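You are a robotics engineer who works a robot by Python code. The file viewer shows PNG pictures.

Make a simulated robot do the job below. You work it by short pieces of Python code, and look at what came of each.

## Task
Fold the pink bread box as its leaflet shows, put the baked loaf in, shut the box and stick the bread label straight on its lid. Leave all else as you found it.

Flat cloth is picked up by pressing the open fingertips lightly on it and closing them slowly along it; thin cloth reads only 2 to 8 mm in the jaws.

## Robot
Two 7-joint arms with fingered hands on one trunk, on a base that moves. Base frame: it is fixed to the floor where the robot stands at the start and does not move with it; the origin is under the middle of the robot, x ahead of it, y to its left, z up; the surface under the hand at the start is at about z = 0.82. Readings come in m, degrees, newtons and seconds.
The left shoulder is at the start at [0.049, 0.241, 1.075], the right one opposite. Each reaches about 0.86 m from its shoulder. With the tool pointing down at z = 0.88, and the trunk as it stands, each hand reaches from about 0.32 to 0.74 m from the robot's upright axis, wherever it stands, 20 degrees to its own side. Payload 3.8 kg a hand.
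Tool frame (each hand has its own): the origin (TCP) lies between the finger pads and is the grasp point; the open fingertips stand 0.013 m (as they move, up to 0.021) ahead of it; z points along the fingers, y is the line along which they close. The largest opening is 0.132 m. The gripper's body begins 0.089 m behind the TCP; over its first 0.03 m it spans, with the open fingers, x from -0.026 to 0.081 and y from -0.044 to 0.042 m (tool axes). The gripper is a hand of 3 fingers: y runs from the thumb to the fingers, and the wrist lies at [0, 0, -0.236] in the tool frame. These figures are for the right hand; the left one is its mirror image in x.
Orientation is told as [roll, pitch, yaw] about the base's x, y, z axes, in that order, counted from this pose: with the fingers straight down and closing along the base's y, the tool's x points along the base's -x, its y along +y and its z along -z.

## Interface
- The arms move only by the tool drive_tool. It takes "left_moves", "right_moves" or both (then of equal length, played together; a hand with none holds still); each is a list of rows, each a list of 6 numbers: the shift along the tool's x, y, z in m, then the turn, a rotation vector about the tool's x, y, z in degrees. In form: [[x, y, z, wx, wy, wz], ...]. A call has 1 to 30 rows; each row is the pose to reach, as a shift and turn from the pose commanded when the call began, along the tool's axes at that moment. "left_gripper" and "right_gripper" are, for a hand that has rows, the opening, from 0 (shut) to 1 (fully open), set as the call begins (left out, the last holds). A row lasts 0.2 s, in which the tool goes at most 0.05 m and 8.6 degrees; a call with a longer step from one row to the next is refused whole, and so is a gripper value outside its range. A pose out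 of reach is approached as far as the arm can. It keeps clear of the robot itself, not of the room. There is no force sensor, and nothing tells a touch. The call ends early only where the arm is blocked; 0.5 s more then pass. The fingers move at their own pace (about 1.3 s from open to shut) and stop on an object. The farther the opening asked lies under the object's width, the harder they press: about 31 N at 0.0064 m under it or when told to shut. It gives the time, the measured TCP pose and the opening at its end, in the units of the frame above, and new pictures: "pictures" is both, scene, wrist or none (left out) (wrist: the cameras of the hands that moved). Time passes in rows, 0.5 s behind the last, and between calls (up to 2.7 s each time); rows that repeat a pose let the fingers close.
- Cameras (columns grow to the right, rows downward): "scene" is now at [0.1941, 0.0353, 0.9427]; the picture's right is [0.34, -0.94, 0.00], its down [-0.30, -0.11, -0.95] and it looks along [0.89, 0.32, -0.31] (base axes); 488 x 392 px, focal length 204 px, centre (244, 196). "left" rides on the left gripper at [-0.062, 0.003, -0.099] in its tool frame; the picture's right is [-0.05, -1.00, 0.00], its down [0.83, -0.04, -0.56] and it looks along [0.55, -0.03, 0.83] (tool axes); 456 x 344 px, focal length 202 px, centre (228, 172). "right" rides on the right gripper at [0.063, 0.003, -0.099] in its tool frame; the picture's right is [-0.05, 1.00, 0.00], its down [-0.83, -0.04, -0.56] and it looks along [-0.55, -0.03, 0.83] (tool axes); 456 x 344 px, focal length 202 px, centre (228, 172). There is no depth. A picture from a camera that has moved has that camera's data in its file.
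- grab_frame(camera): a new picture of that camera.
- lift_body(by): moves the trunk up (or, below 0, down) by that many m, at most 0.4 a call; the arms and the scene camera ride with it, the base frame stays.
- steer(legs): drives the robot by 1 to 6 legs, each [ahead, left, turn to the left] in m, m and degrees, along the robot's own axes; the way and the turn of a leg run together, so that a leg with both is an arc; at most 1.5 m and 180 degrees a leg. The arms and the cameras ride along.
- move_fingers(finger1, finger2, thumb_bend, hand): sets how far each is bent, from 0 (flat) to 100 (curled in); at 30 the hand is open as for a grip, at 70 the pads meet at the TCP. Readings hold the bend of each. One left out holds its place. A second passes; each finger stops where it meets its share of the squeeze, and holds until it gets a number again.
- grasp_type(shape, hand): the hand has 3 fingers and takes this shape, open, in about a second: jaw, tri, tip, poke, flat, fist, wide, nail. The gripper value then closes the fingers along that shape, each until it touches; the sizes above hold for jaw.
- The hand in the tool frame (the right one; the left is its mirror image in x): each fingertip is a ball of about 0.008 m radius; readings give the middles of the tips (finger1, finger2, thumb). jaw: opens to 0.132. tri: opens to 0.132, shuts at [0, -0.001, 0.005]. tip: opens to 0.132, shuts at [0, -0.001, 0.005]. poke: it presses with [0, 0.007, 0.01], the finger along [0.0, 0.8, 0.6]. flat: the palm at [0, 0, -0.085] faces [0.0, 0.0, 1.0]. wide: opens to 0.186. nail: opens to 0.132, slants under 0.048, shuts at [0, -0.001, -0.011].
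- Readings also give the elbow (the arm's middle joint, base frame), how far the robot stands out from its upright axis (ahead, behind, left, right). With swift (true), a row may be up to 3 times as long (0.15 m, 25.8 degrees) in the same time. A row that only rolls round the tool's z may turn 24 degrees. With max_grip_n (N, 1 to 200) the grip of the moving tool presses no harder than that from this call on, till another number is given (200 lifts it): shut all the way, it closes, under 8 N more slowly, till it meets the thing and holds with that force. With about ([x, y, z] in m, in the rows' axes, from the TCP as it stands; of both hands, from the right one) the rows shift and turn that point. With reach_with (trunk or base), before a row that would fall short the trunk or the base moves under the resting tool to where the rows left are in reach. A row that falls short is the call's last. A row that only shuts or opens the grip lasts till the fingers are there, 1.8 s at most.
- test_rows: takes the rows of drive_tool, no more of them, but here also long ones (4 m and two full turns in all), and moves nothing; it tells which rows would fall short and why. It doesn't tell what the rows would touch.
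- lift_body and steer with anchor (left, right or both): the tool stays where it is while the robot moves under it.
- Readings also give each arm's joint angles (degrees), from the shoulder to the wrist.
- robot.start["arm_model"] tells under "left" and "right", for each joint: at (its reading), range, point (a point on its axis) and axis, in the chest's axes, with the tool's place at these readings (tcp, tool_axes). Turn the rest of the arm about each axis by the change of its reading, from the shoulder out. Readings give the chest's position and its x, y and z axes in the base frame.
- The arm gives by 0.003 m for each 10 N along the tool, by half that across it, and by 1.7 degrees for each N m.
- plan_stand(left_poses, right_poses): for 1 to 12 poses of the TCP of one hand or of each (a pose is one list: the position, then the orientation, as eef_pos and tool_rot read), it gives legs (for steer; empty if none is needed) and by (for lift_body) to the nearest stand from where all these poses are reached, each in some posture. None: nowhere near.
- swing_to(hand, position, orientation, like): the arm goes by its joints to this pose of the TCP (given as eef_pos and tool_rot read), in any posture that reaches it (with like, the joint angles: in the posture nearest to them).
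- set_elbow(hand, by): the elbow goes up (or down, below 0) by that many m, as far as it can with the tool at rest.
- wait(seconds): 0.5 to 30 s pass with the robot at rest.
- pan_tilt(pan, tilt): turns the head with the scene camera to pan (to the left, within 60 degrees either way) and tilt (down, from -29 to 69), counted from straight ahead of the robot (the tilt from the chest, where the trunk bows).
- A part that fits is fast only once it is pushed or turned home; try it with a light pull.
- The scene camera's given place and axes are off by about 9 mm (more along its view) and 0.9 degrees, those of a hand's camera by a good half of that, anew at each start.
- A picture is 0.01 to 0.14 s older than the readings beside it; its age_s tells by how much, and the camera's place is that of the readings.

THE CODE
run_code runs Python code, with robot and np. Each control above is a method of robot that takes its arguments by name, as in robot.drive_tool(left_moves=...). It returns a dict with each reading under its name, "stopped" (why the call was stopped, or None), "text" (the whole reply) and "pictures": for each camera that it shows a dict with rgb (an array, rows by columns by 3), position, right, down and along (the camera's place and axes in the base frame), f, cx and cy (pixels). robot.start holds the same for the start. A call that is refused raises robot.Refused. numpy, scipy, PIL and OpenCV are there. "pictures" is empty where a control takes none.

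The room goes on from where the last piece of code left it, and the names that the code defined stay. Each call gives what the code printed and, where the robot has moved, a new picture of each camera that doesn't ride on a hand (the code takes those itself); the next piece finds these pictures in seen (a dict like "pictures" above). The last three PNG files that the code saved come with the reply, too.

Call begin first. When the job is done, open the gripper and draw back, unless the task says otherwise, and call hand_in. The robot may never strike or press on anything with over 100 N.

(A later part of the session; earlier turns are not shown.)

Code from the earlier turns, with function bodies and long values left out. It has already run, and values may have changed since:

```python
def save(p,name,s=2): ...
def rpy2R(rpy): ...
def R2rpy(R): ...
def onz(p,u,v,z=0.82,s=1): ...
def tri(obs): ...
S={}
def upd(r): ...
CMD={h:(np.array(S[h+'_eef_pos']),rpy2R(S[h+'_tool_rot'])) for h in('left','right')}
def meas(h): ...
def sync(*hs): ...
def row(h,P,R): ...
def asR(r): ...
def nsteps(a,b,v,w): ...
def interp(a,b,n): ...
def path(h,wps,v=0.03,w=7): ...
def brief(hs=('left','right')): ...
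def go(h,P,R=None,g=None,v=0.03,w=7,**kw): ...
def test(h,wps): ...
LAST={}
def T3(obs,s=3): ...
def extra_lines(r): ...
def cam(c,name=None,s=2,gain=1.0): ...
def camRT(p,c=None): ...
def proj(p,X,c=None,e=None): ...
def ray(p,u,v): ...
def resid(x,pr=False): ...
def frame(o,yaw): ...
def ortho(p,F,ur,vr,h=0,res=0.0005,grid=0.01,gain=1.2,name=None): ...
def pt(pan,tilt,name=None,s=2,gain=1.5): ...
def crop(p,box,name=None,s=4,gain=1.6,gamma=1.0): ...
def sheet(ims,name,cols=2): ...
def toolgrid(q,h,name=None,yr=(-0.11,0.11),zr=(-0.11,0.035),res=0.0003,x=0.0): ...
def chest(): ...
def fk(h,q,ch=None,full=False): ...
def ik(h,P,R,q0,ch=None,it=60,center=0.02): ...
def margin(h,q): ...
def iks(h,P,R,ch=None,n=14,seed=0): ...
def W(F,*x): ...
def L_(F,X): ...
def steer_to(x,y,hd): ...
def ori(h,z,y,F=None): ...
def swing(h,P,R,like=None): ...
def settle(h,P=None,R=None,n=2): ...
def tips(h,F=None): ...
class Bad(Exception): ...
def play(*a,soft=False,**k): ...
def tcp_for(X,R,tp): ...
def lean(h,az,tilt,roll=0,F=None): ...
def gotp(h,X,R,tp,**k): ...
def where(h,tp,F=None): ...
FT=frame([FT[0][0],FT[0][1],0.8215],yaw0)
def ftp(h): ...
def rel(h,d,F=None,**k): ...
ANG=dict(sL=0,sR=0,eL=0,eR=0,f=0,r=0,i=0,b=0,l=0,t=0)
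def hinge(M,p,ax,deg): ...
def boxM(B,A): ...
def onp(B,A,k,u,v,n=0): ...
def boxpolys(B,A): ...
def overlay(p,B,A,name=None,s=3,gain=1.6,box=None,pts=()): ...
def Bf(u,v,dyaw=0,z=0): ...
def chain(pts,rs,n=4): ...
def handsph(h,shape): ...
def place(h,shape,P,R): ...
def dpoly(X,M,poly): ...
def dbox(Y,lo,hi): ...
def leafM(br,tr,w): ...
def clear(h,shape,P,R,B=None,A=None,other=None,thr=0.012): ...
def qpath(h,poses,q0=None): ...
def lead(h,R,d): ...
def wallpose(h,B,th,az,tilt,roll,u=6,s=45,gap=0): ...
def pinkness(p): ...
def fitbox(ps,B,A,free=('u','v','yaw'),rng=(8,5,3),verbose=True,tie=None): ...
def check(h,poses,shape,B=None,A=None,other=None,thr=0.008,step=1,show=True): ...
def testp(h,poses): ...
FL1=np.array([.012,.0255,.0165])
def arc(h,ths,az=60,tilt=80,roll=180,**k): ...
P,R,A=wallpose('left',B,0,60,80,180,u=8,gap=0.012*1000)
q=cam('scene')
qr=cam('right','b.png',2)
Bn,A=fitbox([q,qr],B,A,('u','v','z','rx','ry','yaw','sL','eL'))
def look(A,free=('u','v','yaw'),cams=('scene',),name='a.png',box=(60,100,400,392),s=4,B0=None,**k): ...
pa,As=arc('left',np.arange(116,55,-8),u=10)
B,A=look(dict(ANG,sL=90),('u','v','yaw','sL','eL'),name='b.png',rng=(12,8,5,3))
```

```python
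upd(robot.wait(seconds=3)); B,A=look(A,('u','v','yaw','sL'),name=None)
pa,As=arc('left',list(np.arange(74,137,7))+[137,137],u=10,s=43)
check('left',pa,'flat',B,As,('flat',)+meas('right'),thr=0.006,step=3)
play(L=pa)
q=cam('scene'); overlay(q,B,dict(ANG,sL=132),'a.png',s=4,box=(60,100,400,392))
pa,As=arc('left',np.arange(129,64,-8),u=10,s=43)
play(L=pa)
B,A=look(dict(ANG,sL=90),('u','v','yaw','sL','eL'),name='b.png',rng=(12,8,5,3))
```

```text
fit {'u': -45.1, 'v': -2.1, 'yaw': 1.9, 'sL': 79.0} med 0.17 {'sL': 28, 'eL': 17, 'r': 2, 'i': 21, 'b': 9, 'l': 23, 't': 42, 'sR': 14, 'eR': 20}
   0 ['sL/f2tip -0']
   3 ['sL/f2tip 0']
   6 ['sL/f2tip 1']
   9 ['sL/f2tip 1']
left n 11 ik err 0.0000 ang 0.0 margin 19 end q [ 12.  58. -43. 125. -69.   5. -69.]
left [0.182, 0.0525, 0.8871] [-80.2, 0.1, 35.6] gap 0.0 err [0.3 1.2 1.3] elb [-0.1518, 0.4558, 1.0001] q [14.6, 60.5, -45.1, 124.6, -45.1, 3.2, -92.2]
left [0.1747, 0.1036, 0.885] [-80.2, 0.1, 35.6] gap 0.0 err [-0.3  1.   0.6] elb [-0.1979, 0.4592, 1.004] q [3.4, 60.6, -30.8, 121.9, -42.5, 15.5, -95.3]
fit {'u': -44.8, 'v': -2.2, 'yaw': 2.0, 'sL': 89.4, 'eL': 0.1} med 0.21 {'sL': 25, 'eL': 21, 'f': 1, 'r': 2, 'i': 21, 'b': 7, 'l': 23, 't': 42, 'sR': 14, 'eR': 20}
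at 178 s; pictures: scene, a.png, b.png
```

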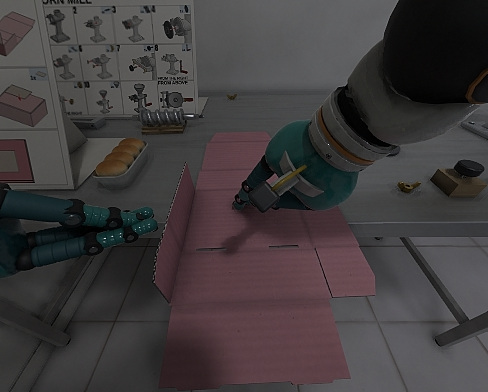

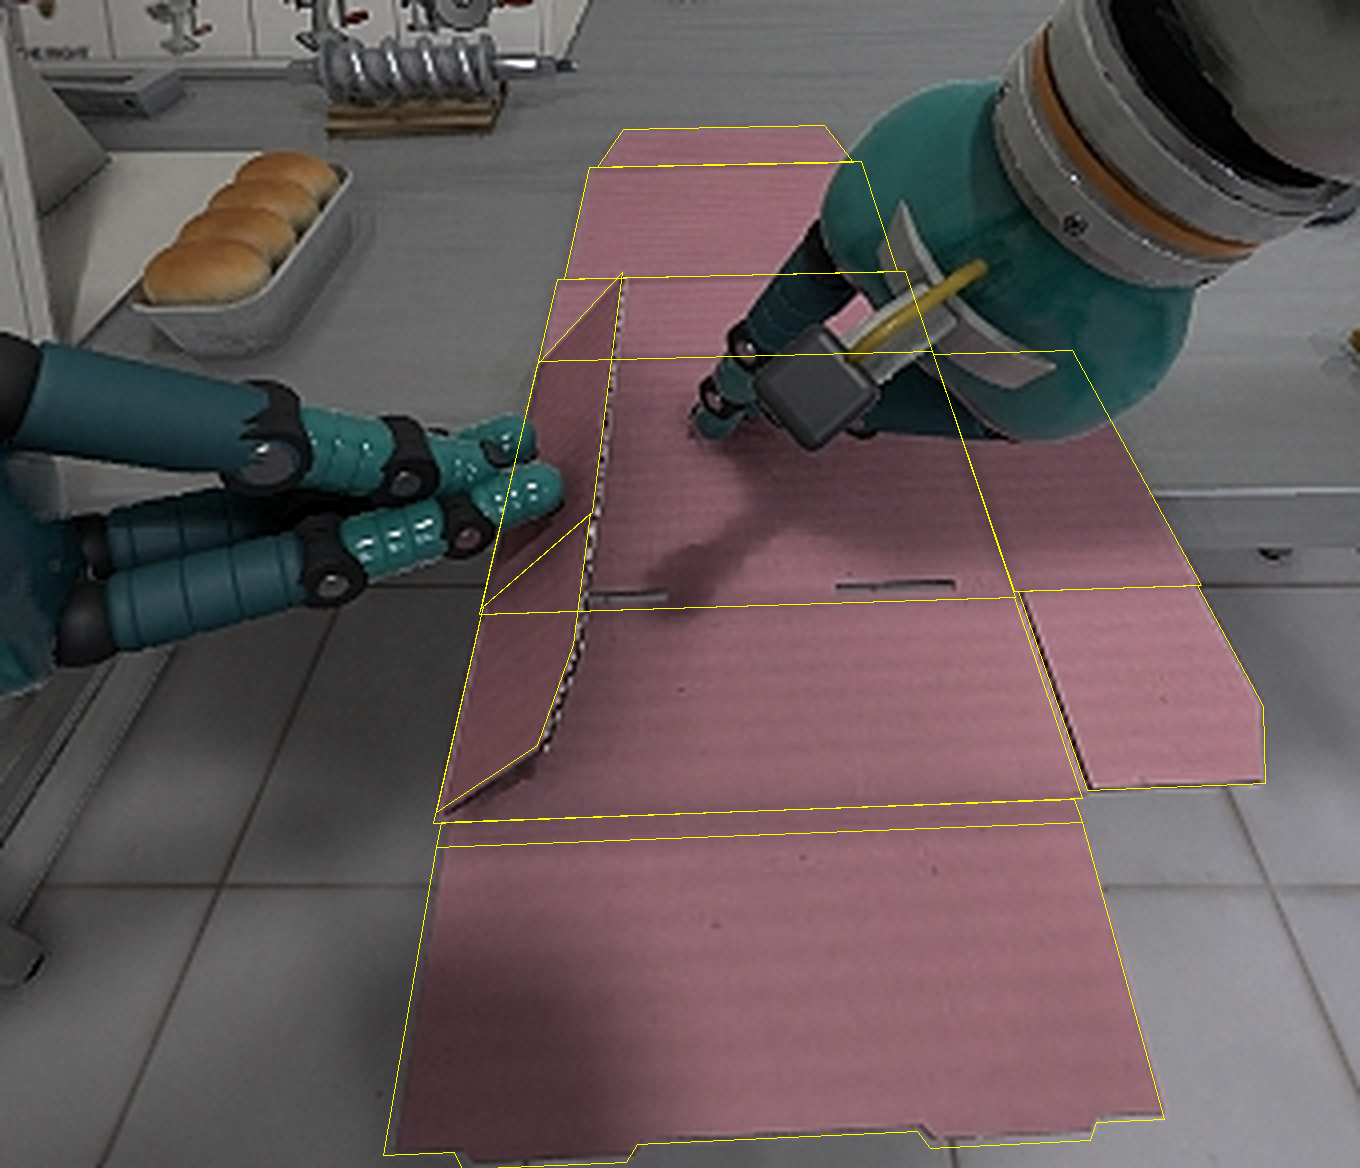

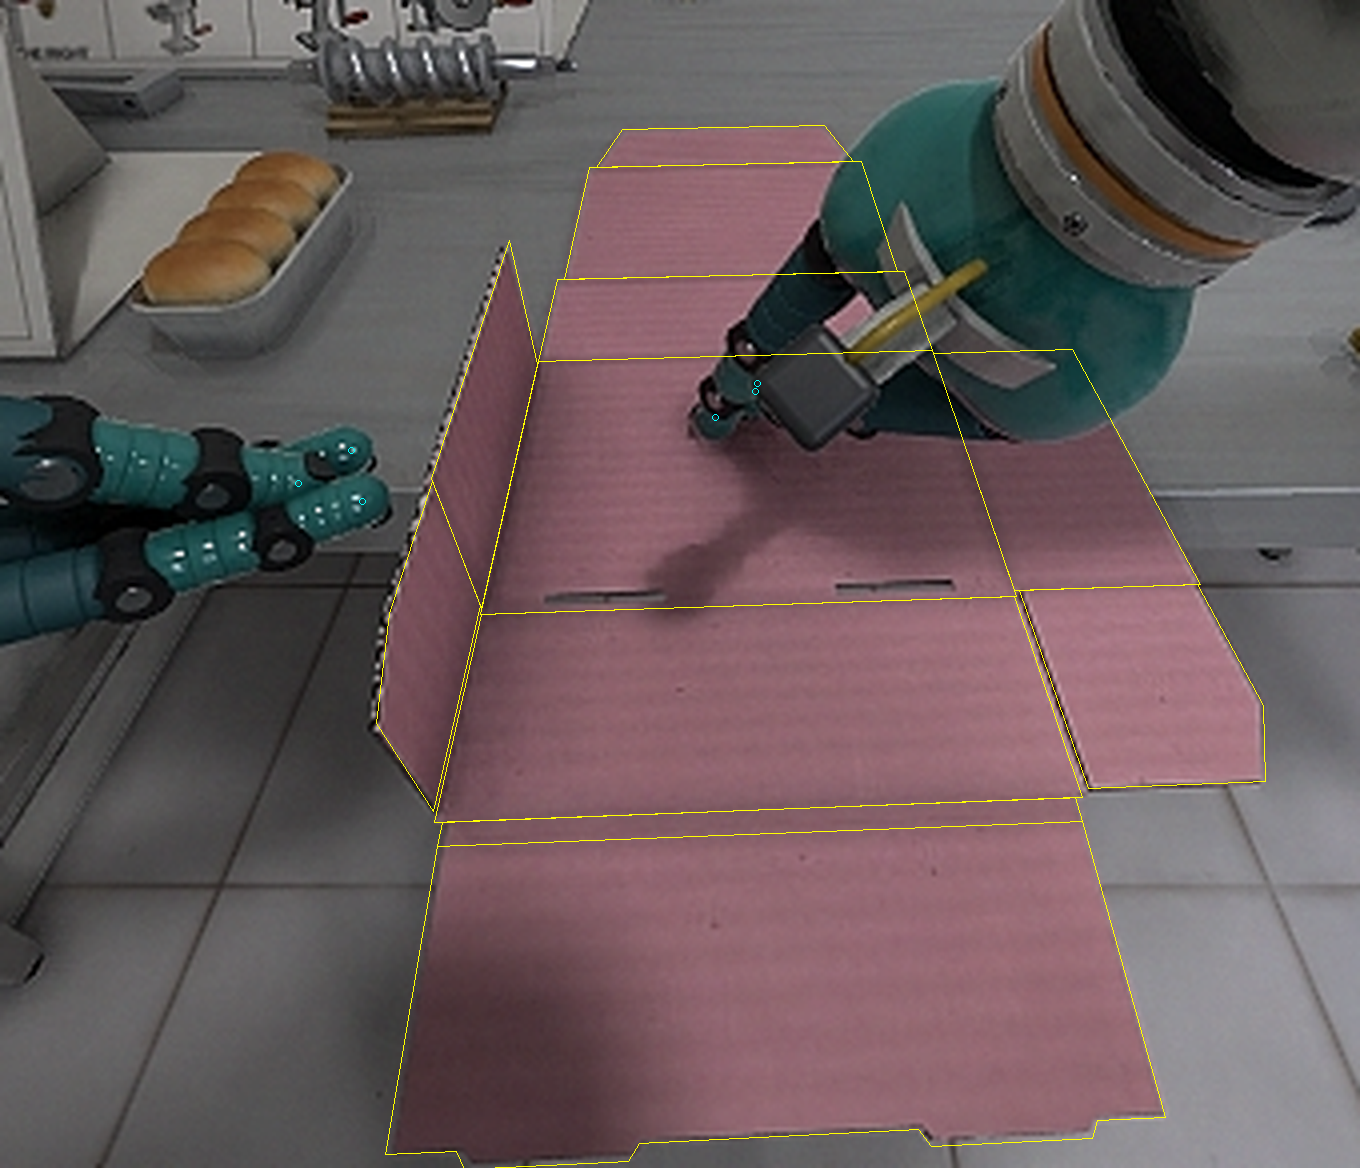

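```python
ANG['sL']=89.5
FM=np.array([0,.0245,.016])
def holdpose(h,B,u,v,az,tilt,z=0.008,roll=0):
    R=lean(h,az,tilt,roll); return tcp_for(W(B,u/1000,v/1000,z),R,FM),R
for az,tilt in((-48,30),(-48,20),(-30,25),(-20,25)):
    Ph,Rh=holdpose('left',B,75,0,az,tilt); print(az,tilt,clear('left','flat',Ph,Rh,B,ANG,None,0.02))
    P,R,A=wallpose('right',B,137,60,80,180,u=10,s=43); print('   ',clear('right','flat',P,R,B,A,('flat',Ph,Rh),0.03), clear('left','flat',Ph,Rh,B,A,None,0.03))
# left: back out, un-roll
Ph,Rh=holdpose('left',B,75,0,-45,22)
Rl0=CMD['left'][1]
midL=[(W(FT,-0.06,0.19,0.07),Rl0),(W(FT,-0.05,0.19,0.09),lean('left',-60,70,90)),(W(FT,-0.04,0.17,0.11),lean('left',-60,45,0)),(W(FT,0.0,0.12,0.11),Rh)]
pa=path('left',midL); check('left',pa,'flat',B,ANG,('flat',)+meas('right')); print(testp('left',pa))
P,R,A=wallpose('right',B,0,60,80,180); P0=P+FT[1]@[-0.02,-0.04,-0.015]
midR=[(CMD['right'][0]+[0,0,0.09],None),(W(FT,-0.04,-0.17,0.08),lean('right',70,45,0)),(W(FT,-0.05,-0.18,0.06),lean('right',60,70,-90)),(W(FT,-0.06,-0.18,0.05),R),(P0,R)]
pb_=path('right',midR); check('right',pb_,'flat',B,ANG,('flat',)+meas('left')); print(testp('right',pb_))
```

```text
-48 30 ['table/f1tip 1', 'floor/f1tip -0', 'sL/thp 5', 'eL/palm 14']
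    ['floor/f2m 24', 'sR/f2tip 1', 'eR/f2d 7', 'f/f2m 25'] ['table/f1tip 1', 'floor/f1tip -0', 'sL/thp 5', 'sR/f1m 26', 'eL/palm 14', 'b/f2tip 23']
-48 20 ['table/f1tip 1', 'floor/f1tip -0']
    ['floor/f2m 24', 'sR/f2tip 1', 'eR/f2d 7', 'f/f2m 25'] ['table/f1tip 1', 'floor/f1tip -0', 'sL/thp 22', 'sR/f1m 23', 'b/f2tip 23']
-30 25 ['table/f1tip 1', 'floor/f1tip -0']
    ['floor/f2m 24', 'sR/f2tip 1', 'eR/f2d 7', 'f/f2m 25'] ['table/f1tip 1', 'floor/f1tip -0', 'sL/palm 29', 'sR/f1m 21', 'eL/palm 30', 'b/f2tip 26']
-20 25 ['table/f1tip 1', 'floor/f1tip -0']
    ['floor/f2m 24', 'sR/f2tip 1', 'eR/f2d 7', 'f/f2m 25'] ['table/f1tip 1', 'floor/f1tip -0', 'sR/f1m 20', 'b/f2tip 28']
left n 34 ik err 0.0001 ang 0.0 margin 3 end q [ 73.  67. -66. 132.  71. -69.  38.]
every row is in reach
right n 37 ik err 0.0318 ang 10.8 margin 2 end q [-10.  40.  -9. 110. -61.  43. -92.]
right hand would fall short: row 18 (row 18: joint 4 at its end (1 is at the shoulder); short by 0.002 m and 260.0 degrees; another posture of the arm reaches the last pose; with reach_with the robot looks for a place from which the rows are in reach)
at 178 s; pictures: scene
```

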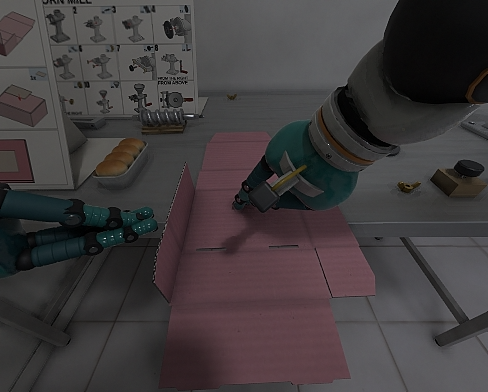

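```python
play(Rr=path('right',[(CMD['right'][0]+[0,0,0.02],None)],0.007),quiet=True)
play(Rr=path('right',[(CMD['right'][0]+[0,0,0.07],None),(W(FT,-0.03,-0.17,0.09),lean('right',90,0,0))]))
play(L=path('left',midL))
B,A=look(ANG,('u','v','yaw','sL'),name=None)
Ph,Rh=holdpose('left',B,75,0,-40,22,z=0.025)
play(L=path('left',[(Ph+[0,0,0.07],Rh),(Ph,Rh)])); settle('left'); print(tips('left',B)*1000)
P,R,A=wallpose('right',B,0,60,80,180); P0=P+FT[1]@[-0.02,-0.04,-0.015]
midR=[(W(FT,-0.04,-0.17,0.06),lean('right',70,45,0)),(W(FT,-0.05,-0.18,0.06),lean('right',60,70,-90)),(W(FT,-0.06,-0.18,0.05),R),(P0,R)]
pb_=path('right',midR); check('right',pb_,'flat',B,ANG,('flat',)+meas('left')); print(testp('right',pb_))
```

```text
right [0.205, -0.189, 0.911] [0.2, -0.3, 5.6] gap 0.0 err [-2.6 -1.2 -0.5] elb [0.1484, -0.4711, 1.2315] q [92.4, 65.2, -87.9, 125.3, 88.3, -73.4, -10.5]
left [0.2094, 0.1033, 0.9339] [22.0, -0.3, -129.6] gap 0.0 err [ 0.1 -0.4  2.4] elb [0.0293, 0.4385, 1.1519] q [68.0, 65.3, -59.6, 131.0, 70.7, -72.9, 35.5]
fit {'u': -45.3, 'v': -2.0, 'yaw': 2.1, 'sL': 89.1} med 0.14 {'sL': 25, 'eL': 21, 'r': 2, 'i': 21, 'b': 19, 'l': 46, 't': 45, 'sR': 33, 'eR': 20}
left [0.2279, 0.0039, 0.8523] [22.1, -0.1, -124.8] gap 0.0 err [ 1.3 -0.2  0.1] elb [0.0932, 0.347, 1.0743] q [68.4, 42.6, -70.2, 119.8, 52.2, -76.2, 50.5]
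[[66.9613 -9.4407 25.2391]
 [81.952   8.1376 26.3071]
 [68.8439  3.8257 39.1134]]
right n 36 ik err 0.0000 ang 0.0 margin 11 end q [-10.  40.  -9. 110. -61.  43. -92.]
every row is in reach
at 193 s; pictures: scene
```

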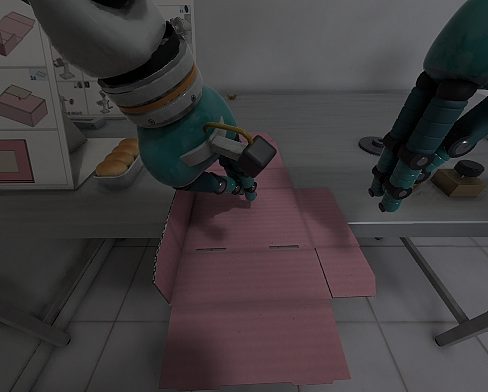

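```python
def press(h,depth=0.0035,v=0.006):
    z=tips(h,FT)[:2,2].mean(); d=z-0.008+depth; rel(h,[0,0,-d],v=v,quiet=True); print('press',tips(h,B)*1000,S[h+'_bend'],np.round((meas(h)[0]-CMD[h][0])*1000,1))
play(Rr=pb_); settle('right')
settle('left'); press('left')
print(S['right_fingertips'],tips('right',B)*1000)
P,R,A=wallpose('right',B,0,60,80,180,u=7,gap=14)
go('right',P,R,v=0.012); print(tips('right',B)*1000)
pa,As=arc('right',np.arange(-10,93,6),u=7,s=44)
check('right',pa,'flat',B,As,('flat',)+meas('left'),thr=0.002,step=3)
play(Rr=pa)
B,A=look(dict(ANG,sR=87),('u','v','yaw','sR','eR'),box=(100,100,440,392))
```

```text
right [0.1849, -0.2027, 0.8232] [-80.4, 0.5, 155.2] gap 0.0 err [-3.8  1.  -1.8] elb [-0.1596, -0.5458, 0.9656] q [-8.1, 50.7, -19.1, 110.4, -43.8, 32.9, -104.8]
press [[64.6277 -9.1311  6.9953]
 [79.7368  8.355   7.8947]
 [66.5433  4.3064 20.6994]] [54.0, 55.0, 16.0] [-3.7  0.5  5. ]
[[0.0118, 0.0234, 0.0162], [-0.0119, 0.0251, 0.0163], [0.0005, 0.022, 0.0024]] [[   4.4513 -177.8941  -22.0783]
 [ -15.7681 -165.5287  -23.7695]
 [ -12.1946 -183.2396  -18.28  ]]
right [0.2061, -0.1614, 0.8263] [-79.9, -0.1, 155.7] gap 0.0 err [0.4 0.4 0.3] elb [-0.1216, -0.5385, 0.9543] q [-0.4, 50.2, -26.2, 110.7, -47.7, 26.4, -99.0]
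[[  27.5867 -138.1962  -21.0989]
 [   7.3648 -125.8292  -22.7487]
 [  10.9464 -143.5452  -17.2808]]
   0 ['sR/thtip -6', 'eR/f2d -1']
   3 ['sR/thtip -2']
   6 ['sR/f2tip -2']
   9 ['sR/f2tip -1']
   12 ['sR/f2tip -1']
   15 ['sR/f2tip -0']
right n 18 ik err 0.0000 ang 0.0 margin 20 end q [  4.  55. -29. 124. -69.  16. -70.]
right [0.2007, -0.1264, 0.895] [-79.9, 0.1, 155.7] gap 0.0 err [-0.1 -1.3  1.2] elb [-0.0735, -0.5716, 1.0063] q [8.7, 61.8, -36.6, 124.8, -50.0, 9.2, -86.4]
fit {'u': -45.1, 'v': -1.9, 'yaw': 1.8, 'sR': 95.2, 'eR': 0.1} med 0.24 {'sL': 5, 'eL': 21, 'f': 2, 'r': 2, 'i': 21, 'b': 7, 'l': 23, 't': 26, 'sR': 22, 'eR': 17}
at 211 s; pictures: scene, a.png
```

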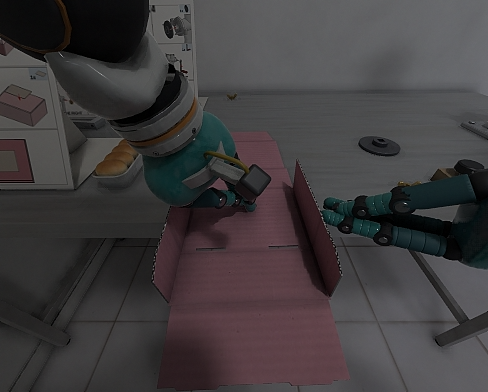

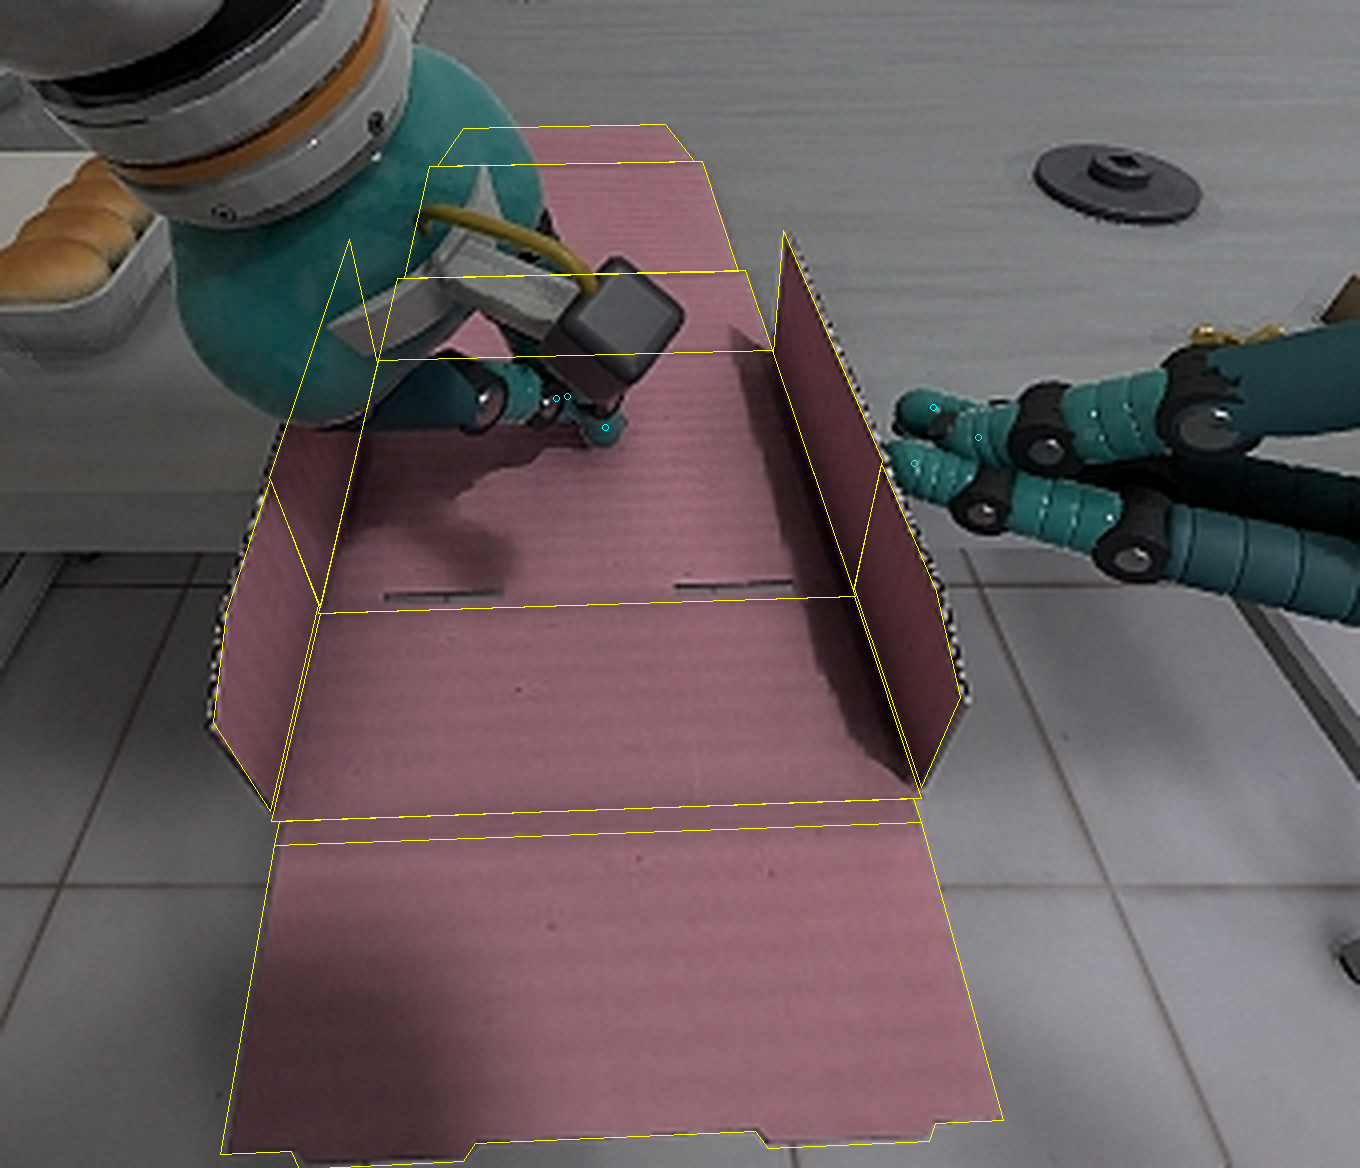

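```python
pa,As=arc('right',list(np.arange(98,129,6))+[130,130],u=10,s=43)
check('right',pa,'flat',B,As,('flat',)+meas('left'),thr=0.01,step=3)
play(Rr=pa)
q=cam('scene'); overlay(q,B,dict(ANG,sR=132),'a.png',s=4,box=(100,100,440,392))
pa,As=arc('right',np.arange(122,60,-8),u=10,s=43)
play(Rr=pa)
B,A=look(dict(ANG,sR=90),('u','v','yaw','sR','eR'),name='b.png',box=(100,100,440,392))
```

```text
0 ['sR/f2tip 0', 'eR/f2tip 7']
   3 ['sR/f2tip 1', 'eR/f2tip 8']
   6 ['sR/f2tip 1', 'eR/f2d 7']
right n 8 ik err 0.0000 ang 0.0 margin 19 end q [ 13.  59. -43. 124. -67.   5. -71.]
right [0.2002, -0.1003, 0.8889] [-79.9, 0.0, 155.7] gap 0.0 err [ 0.2 -3.8  0.4] elb [-0.0497, -0.5585, 1.002] q [15.2, 60.9, -45.2, 124.7, -51.9, 3.0, -84.7]
right [0.2053, -0.1428, 0.8849] [-79.9, 0.0, 155.7] gap 0.0 err [-0.7 -0.1  0. ] elb [-0.096, -0.5635, 0.994] q [4.3, 59.3, -30.8, 121.6, -49.0, 15.5, -89.1]
fit {'u': -45.4, 'v': -2.1, 'yaw': 1.8, 'sR': 90.3, 'eR': 0.1} med 0.2 {'sL': 5, 'eL': 21, 'f': 2, 'r': 2, 'i': 21, 'b': 8, 'l': 23, 't': 27, 'sR': 26, 'eR': 19}
at 215 s; pictures: scene, a.png, b.png
```

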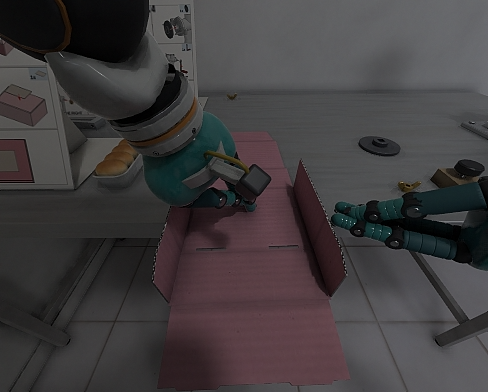

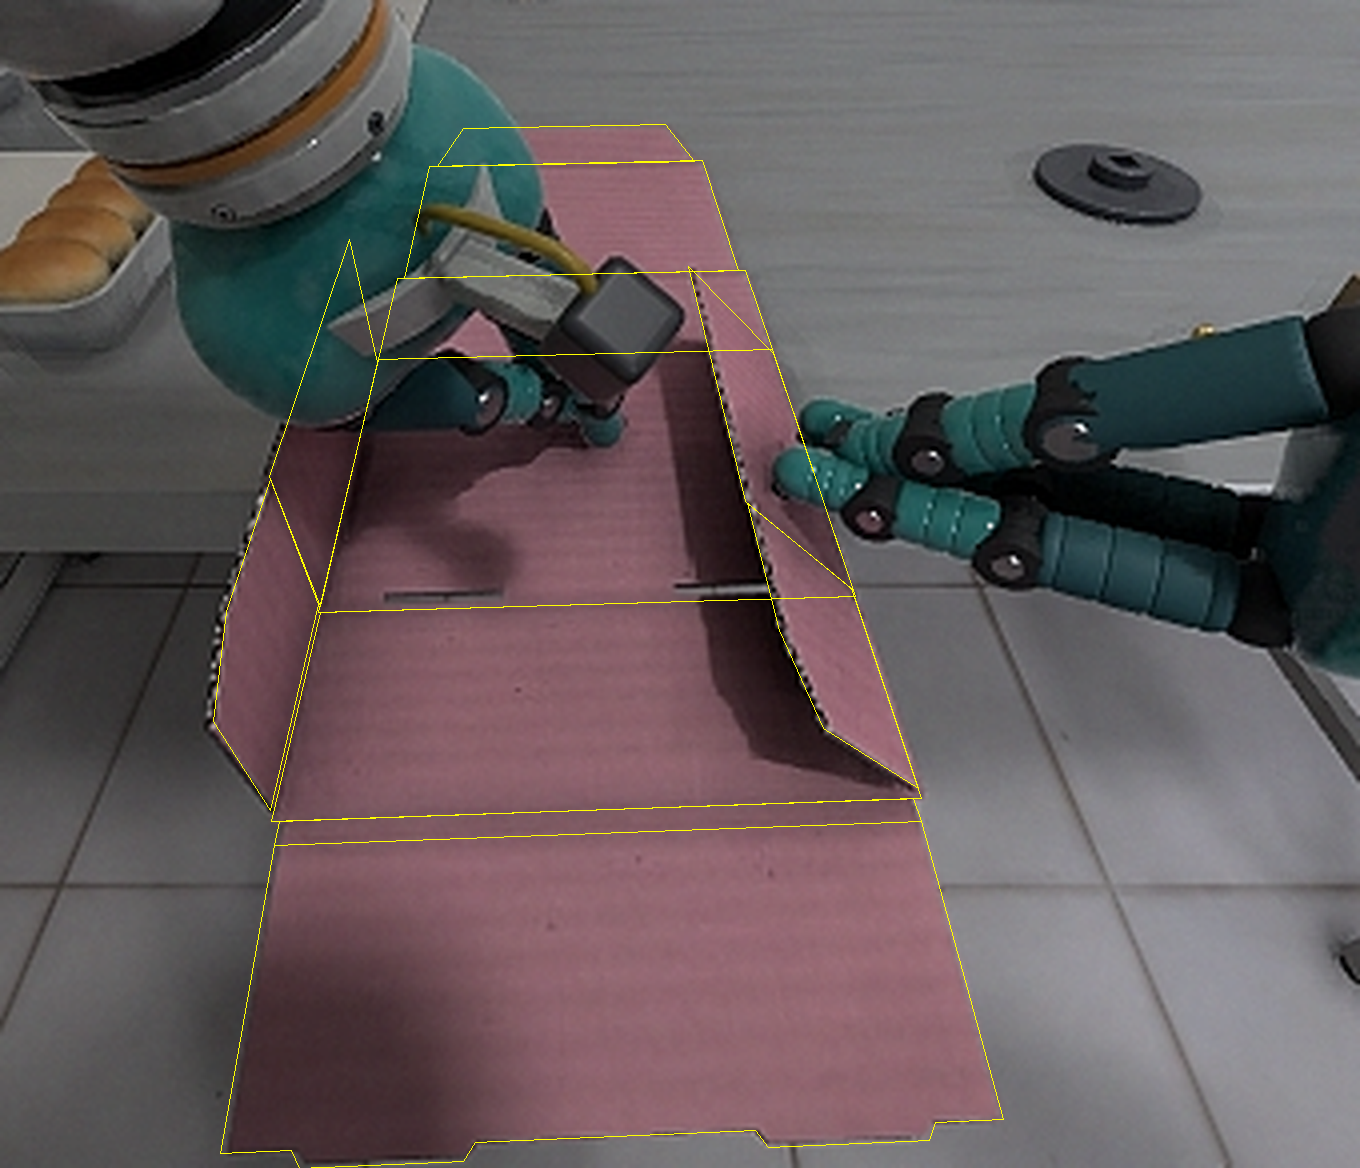

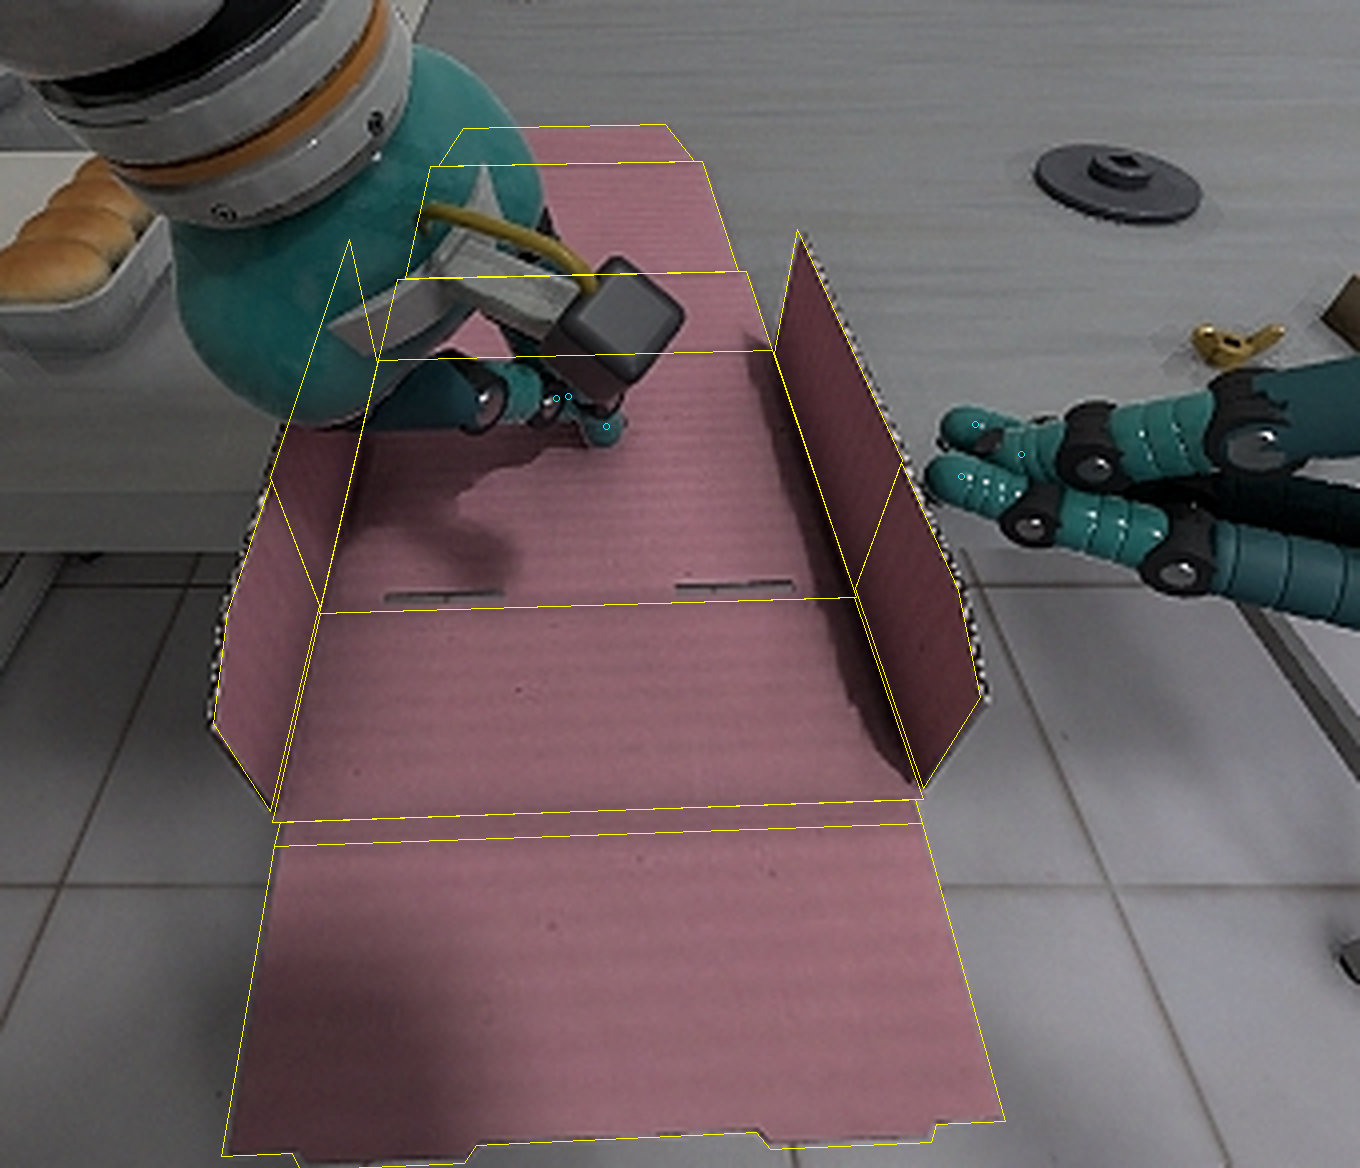

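```python
ANG['sR']=90.3
def pushpose(h,B,A,k,u,v,R,side=-1,gap=0,mode='mid'):
    """flat hand: the nearer fingertip ball touches panel k on its outer (side=-1) or inner face"""
    M=boxM(B,A)[k]; n=M[:3,2]*side; balls=[R@(FL1*[s,1,1]) for s in(1,-1)]
    off=(0.0015 if side<0 else 0)+0.008+gap/1000
    X=onp(B,A,k,u,v,0); near=min(balls,key=lambda b:b@n)
    if mode=='mid':
        m=(balls[0]+balls[1])/2; return X+n*(off+(m-near)@n)-m,R
    return X+n*off-near,R
def Bc(B,dv=-0.002): return (B[0]+FT[1]@[0,dv,0],B[1])
def earpath(h,B,phis,azs=(65,5),tilt=55,roll=180,d=40,hh=24,gap=0):
    sg=1 if h=='left' else -1; k='eL' if sg>0 else 'eR'; o=[];As=[]
    for ph in phis:
        A=dict(ANG); A[k]=ph; az=np.interp(ph,[0,133],azs)
        o.append(pushpose(h,B,A,k,-3-d,sg*(81+hh),lean(h,-sg*az,tilt,roll),gap=gap)); As.append(A)
    return o,As
oth=('flat',)+meas('left')
for azs,tilt,roll in(((75,10),60,180),((75,20),70,180),((80,25),50,180)):
    print(azs,tilt,roll)
    pa,As=earpath('right',Bc(B),np.arange(-14,134,7),azs,tilt,roll)
    check('right',pa,'flat',B,As,oth,thr=0.01,step=3); print(testp('right',pa))
```

```text
(75, 10) 60 180
   0 ['eR/f2tip 2']
   3 ['eR/f2tip 2']
   6 ['eR/f2tip 1']
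   9 ['eR/f1tip 1']
   12 ['eR/f1tip 0']
   15 ['eR/f1tip -0']
   18 ['eR/f1tip -1']
   21 ['eR/f1tip -2']
right n 22 ik err 0.0399 ang 11.8 margin 2 end q [ -37.  -21.  -23.  134. -162.   37.  -44.]
right hand would fall short: row 15, 16, 17, 18, 19, 20, 21, 22, 23 (row 15: the arm would meet the robot's body; short by 0.004 m and 3.0 degrees; another posture of the arm reaches the last pose; with reach_with the robot looks for a place from which the rows are in reach)
(75, 20) 70 180
   0 ['eR/f2tip 2']
   3 ['eR/f2tip 2']
   6 ['eR/f2tip 2']
   9 ['eR/f1tip 1']
   12 ['eR/f1tip 1']
   15 ['eR/f1tip -0']
   18 ['eR/f1tip -1']
   21 ['eR/f1tip -1']
right n 22 ik err 0.0001 ang 0.0 margin 3 end q [  23.   38.  -70.  137.  -38.  -73. -111.]
every row is in reach
(80, 25) 50 180
   0 ['eR/f2tip 1']
   3 ['eR/f2tip 1']
   6 ['eR/f1tip 1']
   9 ['eR/f1tip 1']
   12 ['eR/f1tip 0']
   15 ['eR/f1tip -1']
   18 ['eR/f1tip -1']
   21 ['eR/f1tip -2']
right n 22 ik err 0.0083 ang 0.5 margin 2 end q [ 62.  45. -87. 141.   3. -85. -93.]
every row is in reach
at 215 s; pictures: scene
```

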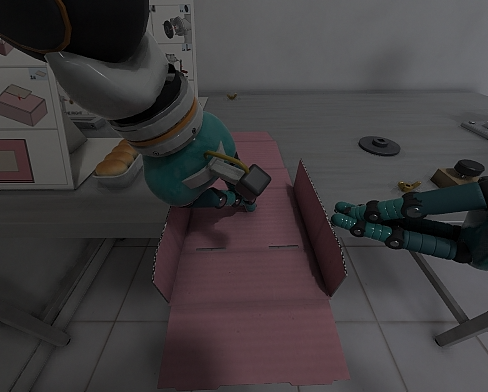

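```python
pa,As=earpath('right',Bc(B),np.arange(-21,134,7),(75,26),70,180)
print(testp('right',pa)); check('right',pa,'flat',B,As,oth,thr=0.01,step=4)
ap=path('right',[(pa[0][0]+FT[1]@[0,-0.015,0.005],pa[0][1]),pa[0]],0.015); check('right',ap,'flat',B,ANG,oth,thr=0.01)
play(Rr=ap); settle('right')
play(Rr=pa[1:13])
B,A=look(As[12],('u','v','yaw','sR','eR'),box=(100,100,440,392))
```

```text
every row is in reach
   0 ['eR/f2tip 2']
   4 ['eR/f2tip 2']
   8 ['eR/f1tip 2']
   12 ['eR/f1tip 1']
   16 ['eR/f1tip -0']
   20 ['eR/f1tip -1']
right n 23 ik err 0.0001 ang 0.0 margin 2 end q [ -29.  -18.  -23.  135. -162.   45.  -45.]
right n 6 ik err 0.0000 ang 0.0 margin 20 end q [  7.  65. -30. 124. -64.  30. -73.]
right [0.1562, -0.1449, 0.8772] [-70.0, 0.0, 170.7] gap 0.0 err [0.9 0.4 1.9] elb [-0.0543, -0.588, 1.0544] q [13.3, 71.1, -39.8, 124.6, -51.9, 23.1, -82.5]
right [0.1481, -0.0869, 0.8761] [-69.9, -0.2, 147.2] gap 0.0 err [ 2.5 -1.4  1.1] elb [0.0439, -0.5498, 1.0707] q [44.1, 68.0, -89.5, 139.6, -44.2, -37.8, -86.3]
fit {'u': -45.4, 'v': -1.9, 'yaw': 1.8, 'sR': 95.9, 'eR': 63.0} med 0.21 {'sL': 5, 'eL': 20, 'f': 1, 'r': 2, 'i': 21, 'b': 7, 'l': 23, 't': 27, 'sR': 31, 'eR': 9}
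at 222 s; pictures: scene, a.png
```

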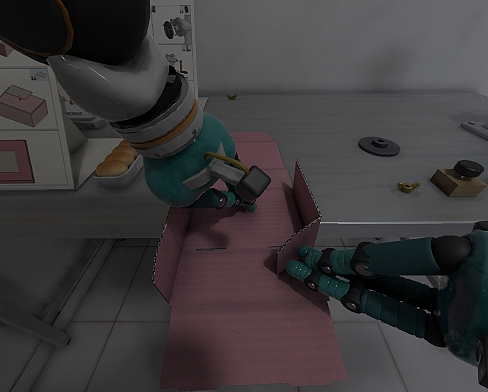

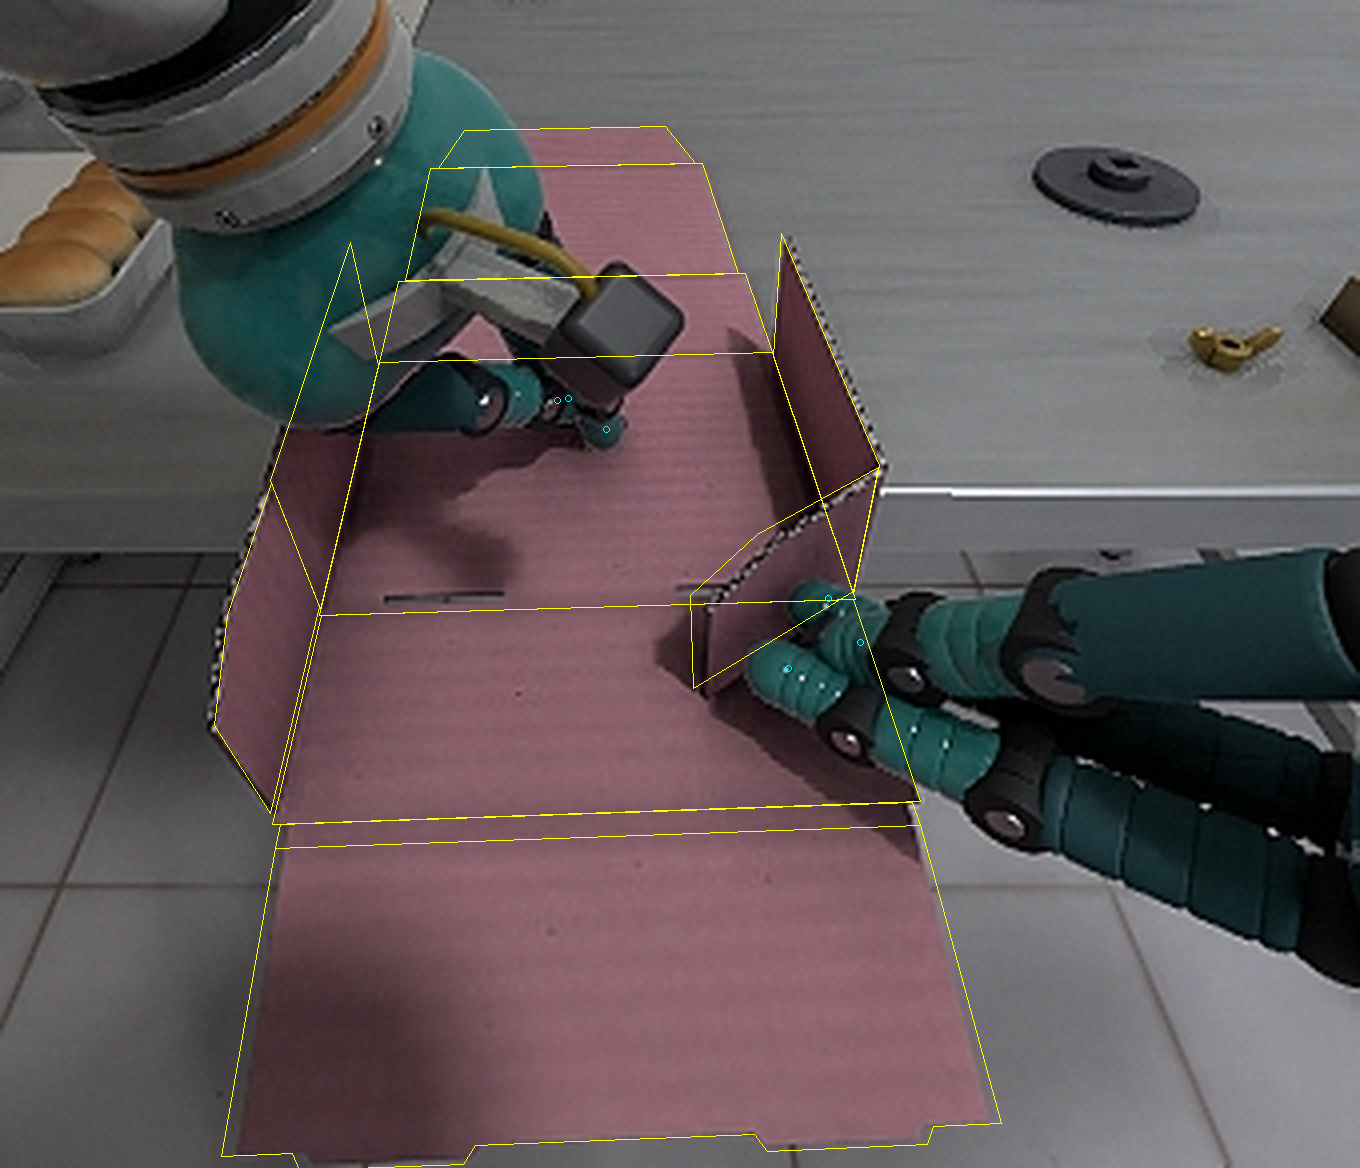

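```python
pa2=[(P+[0,0,min(0.007,0.0025*(i+1))],R) for i,(P,R) in enumerate(pa[13:])]
play(Rr=pa2[:5])
B,A=look(As[17],('u','v','yaw','sR'),box=(100,100,440,392))
```

```text
right [0.1636, -0.0701, 0.8824] [-69.8, -0.3, 134.2] gap 0.0 err [ 2.4 -0.8  0.5] elb [0.0568, -0.5143, 1.0234] q [43.2, 57.4, -88.5, 141.6, -36.5, -59.1, -93.8]
fit {'u': -45.5, 'v': -1.9, 'yaw': 1.8, 'sR': 92.3} med 0.22 {'sL': 5, 'eL': 20, 'f': 1, 'r': 2, 'i': 21, 'b': 8, 'l': 23, 't': 27, 'sR': 28, 'eR': 4}
at 223 s; pictures: scene, a.png
```

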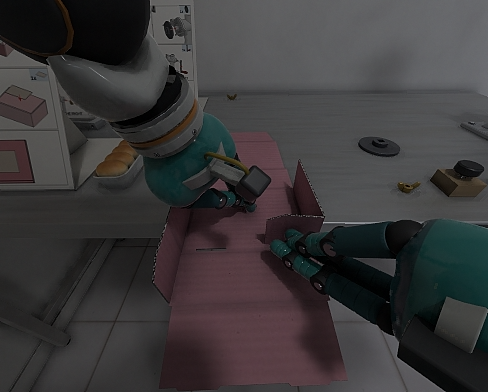

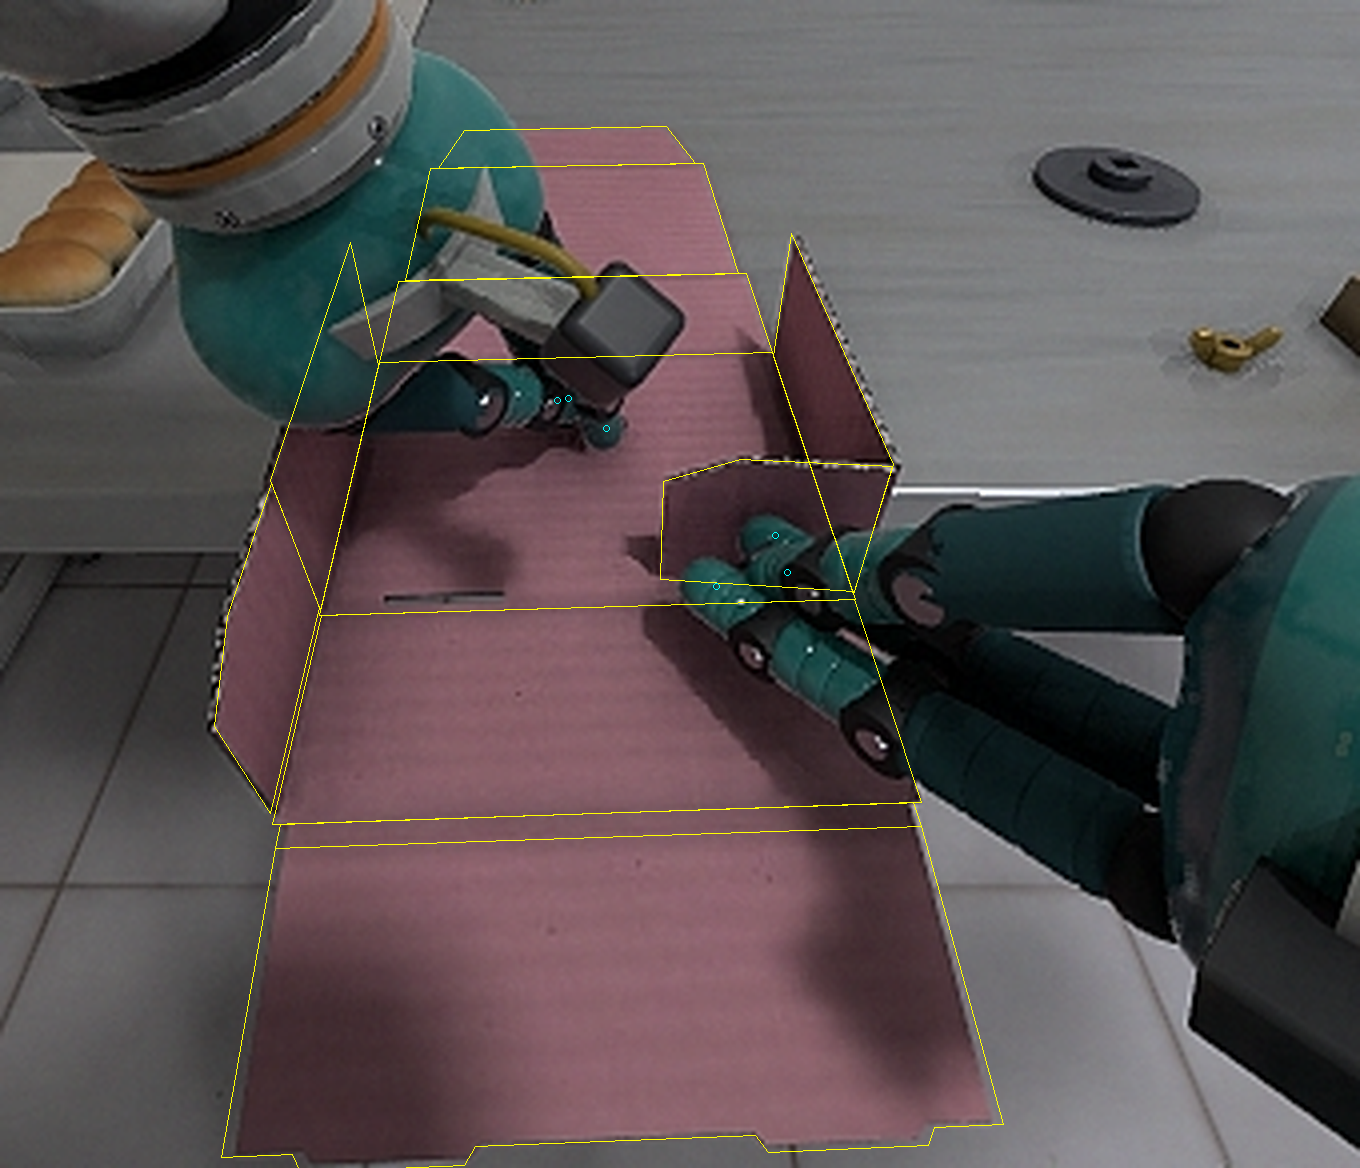

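```python
play(Rr=pa2[5:9]+[pa2[8]])
q=cam('scene'); overlay(q,B,As[21],'a.png',s=4,box=(100,100,440,392))
play(Rr=(pa2[:8])[::-1]+[(pa[12][0]+[0,0,0.004],pa[12][1]),(pa[10][0]+[0,0,0.01],pa[10][1])])
B,A=look(dict(ANG,eR=85),('u','v','yaw','sR'),box=(100,100,440,392),name='b.png')
```

```text
right [0.1813, -0.0645, 0.881] [-69.6, -0.2, 123.8] gap 0.0 err [ 1.9 -0.7 -0.9] elb [0.0619, -0.4807, 0.987] q [41.3, 48.7, -85.6, 139.7, -34.6, -72.7, -96.4]
right [0.1447, -0.0957, 0.8847] [-70.1, 0.0, 152.2] gap 0.0 err [ 2.4 -2.2 -0.3] elb [0.0384, -0.5621, 1.0913] q [45.0, 72.8, -87.8, 139.6, -46.9, -29.0, -82.6]
fit {'u': -45.8, 'v': -1.9, 'yaw': 1.8, 'sR': 87.0} med 0.25 {'sL': 5, 'eL': 20, 'f': 4, 'r': 2, 'i': 21, 'b': 9, 'l': 23, 't': 27, 'sR': 33, 'eR': 8}
at 227 s; pictures: scene, a.png, b.png
```

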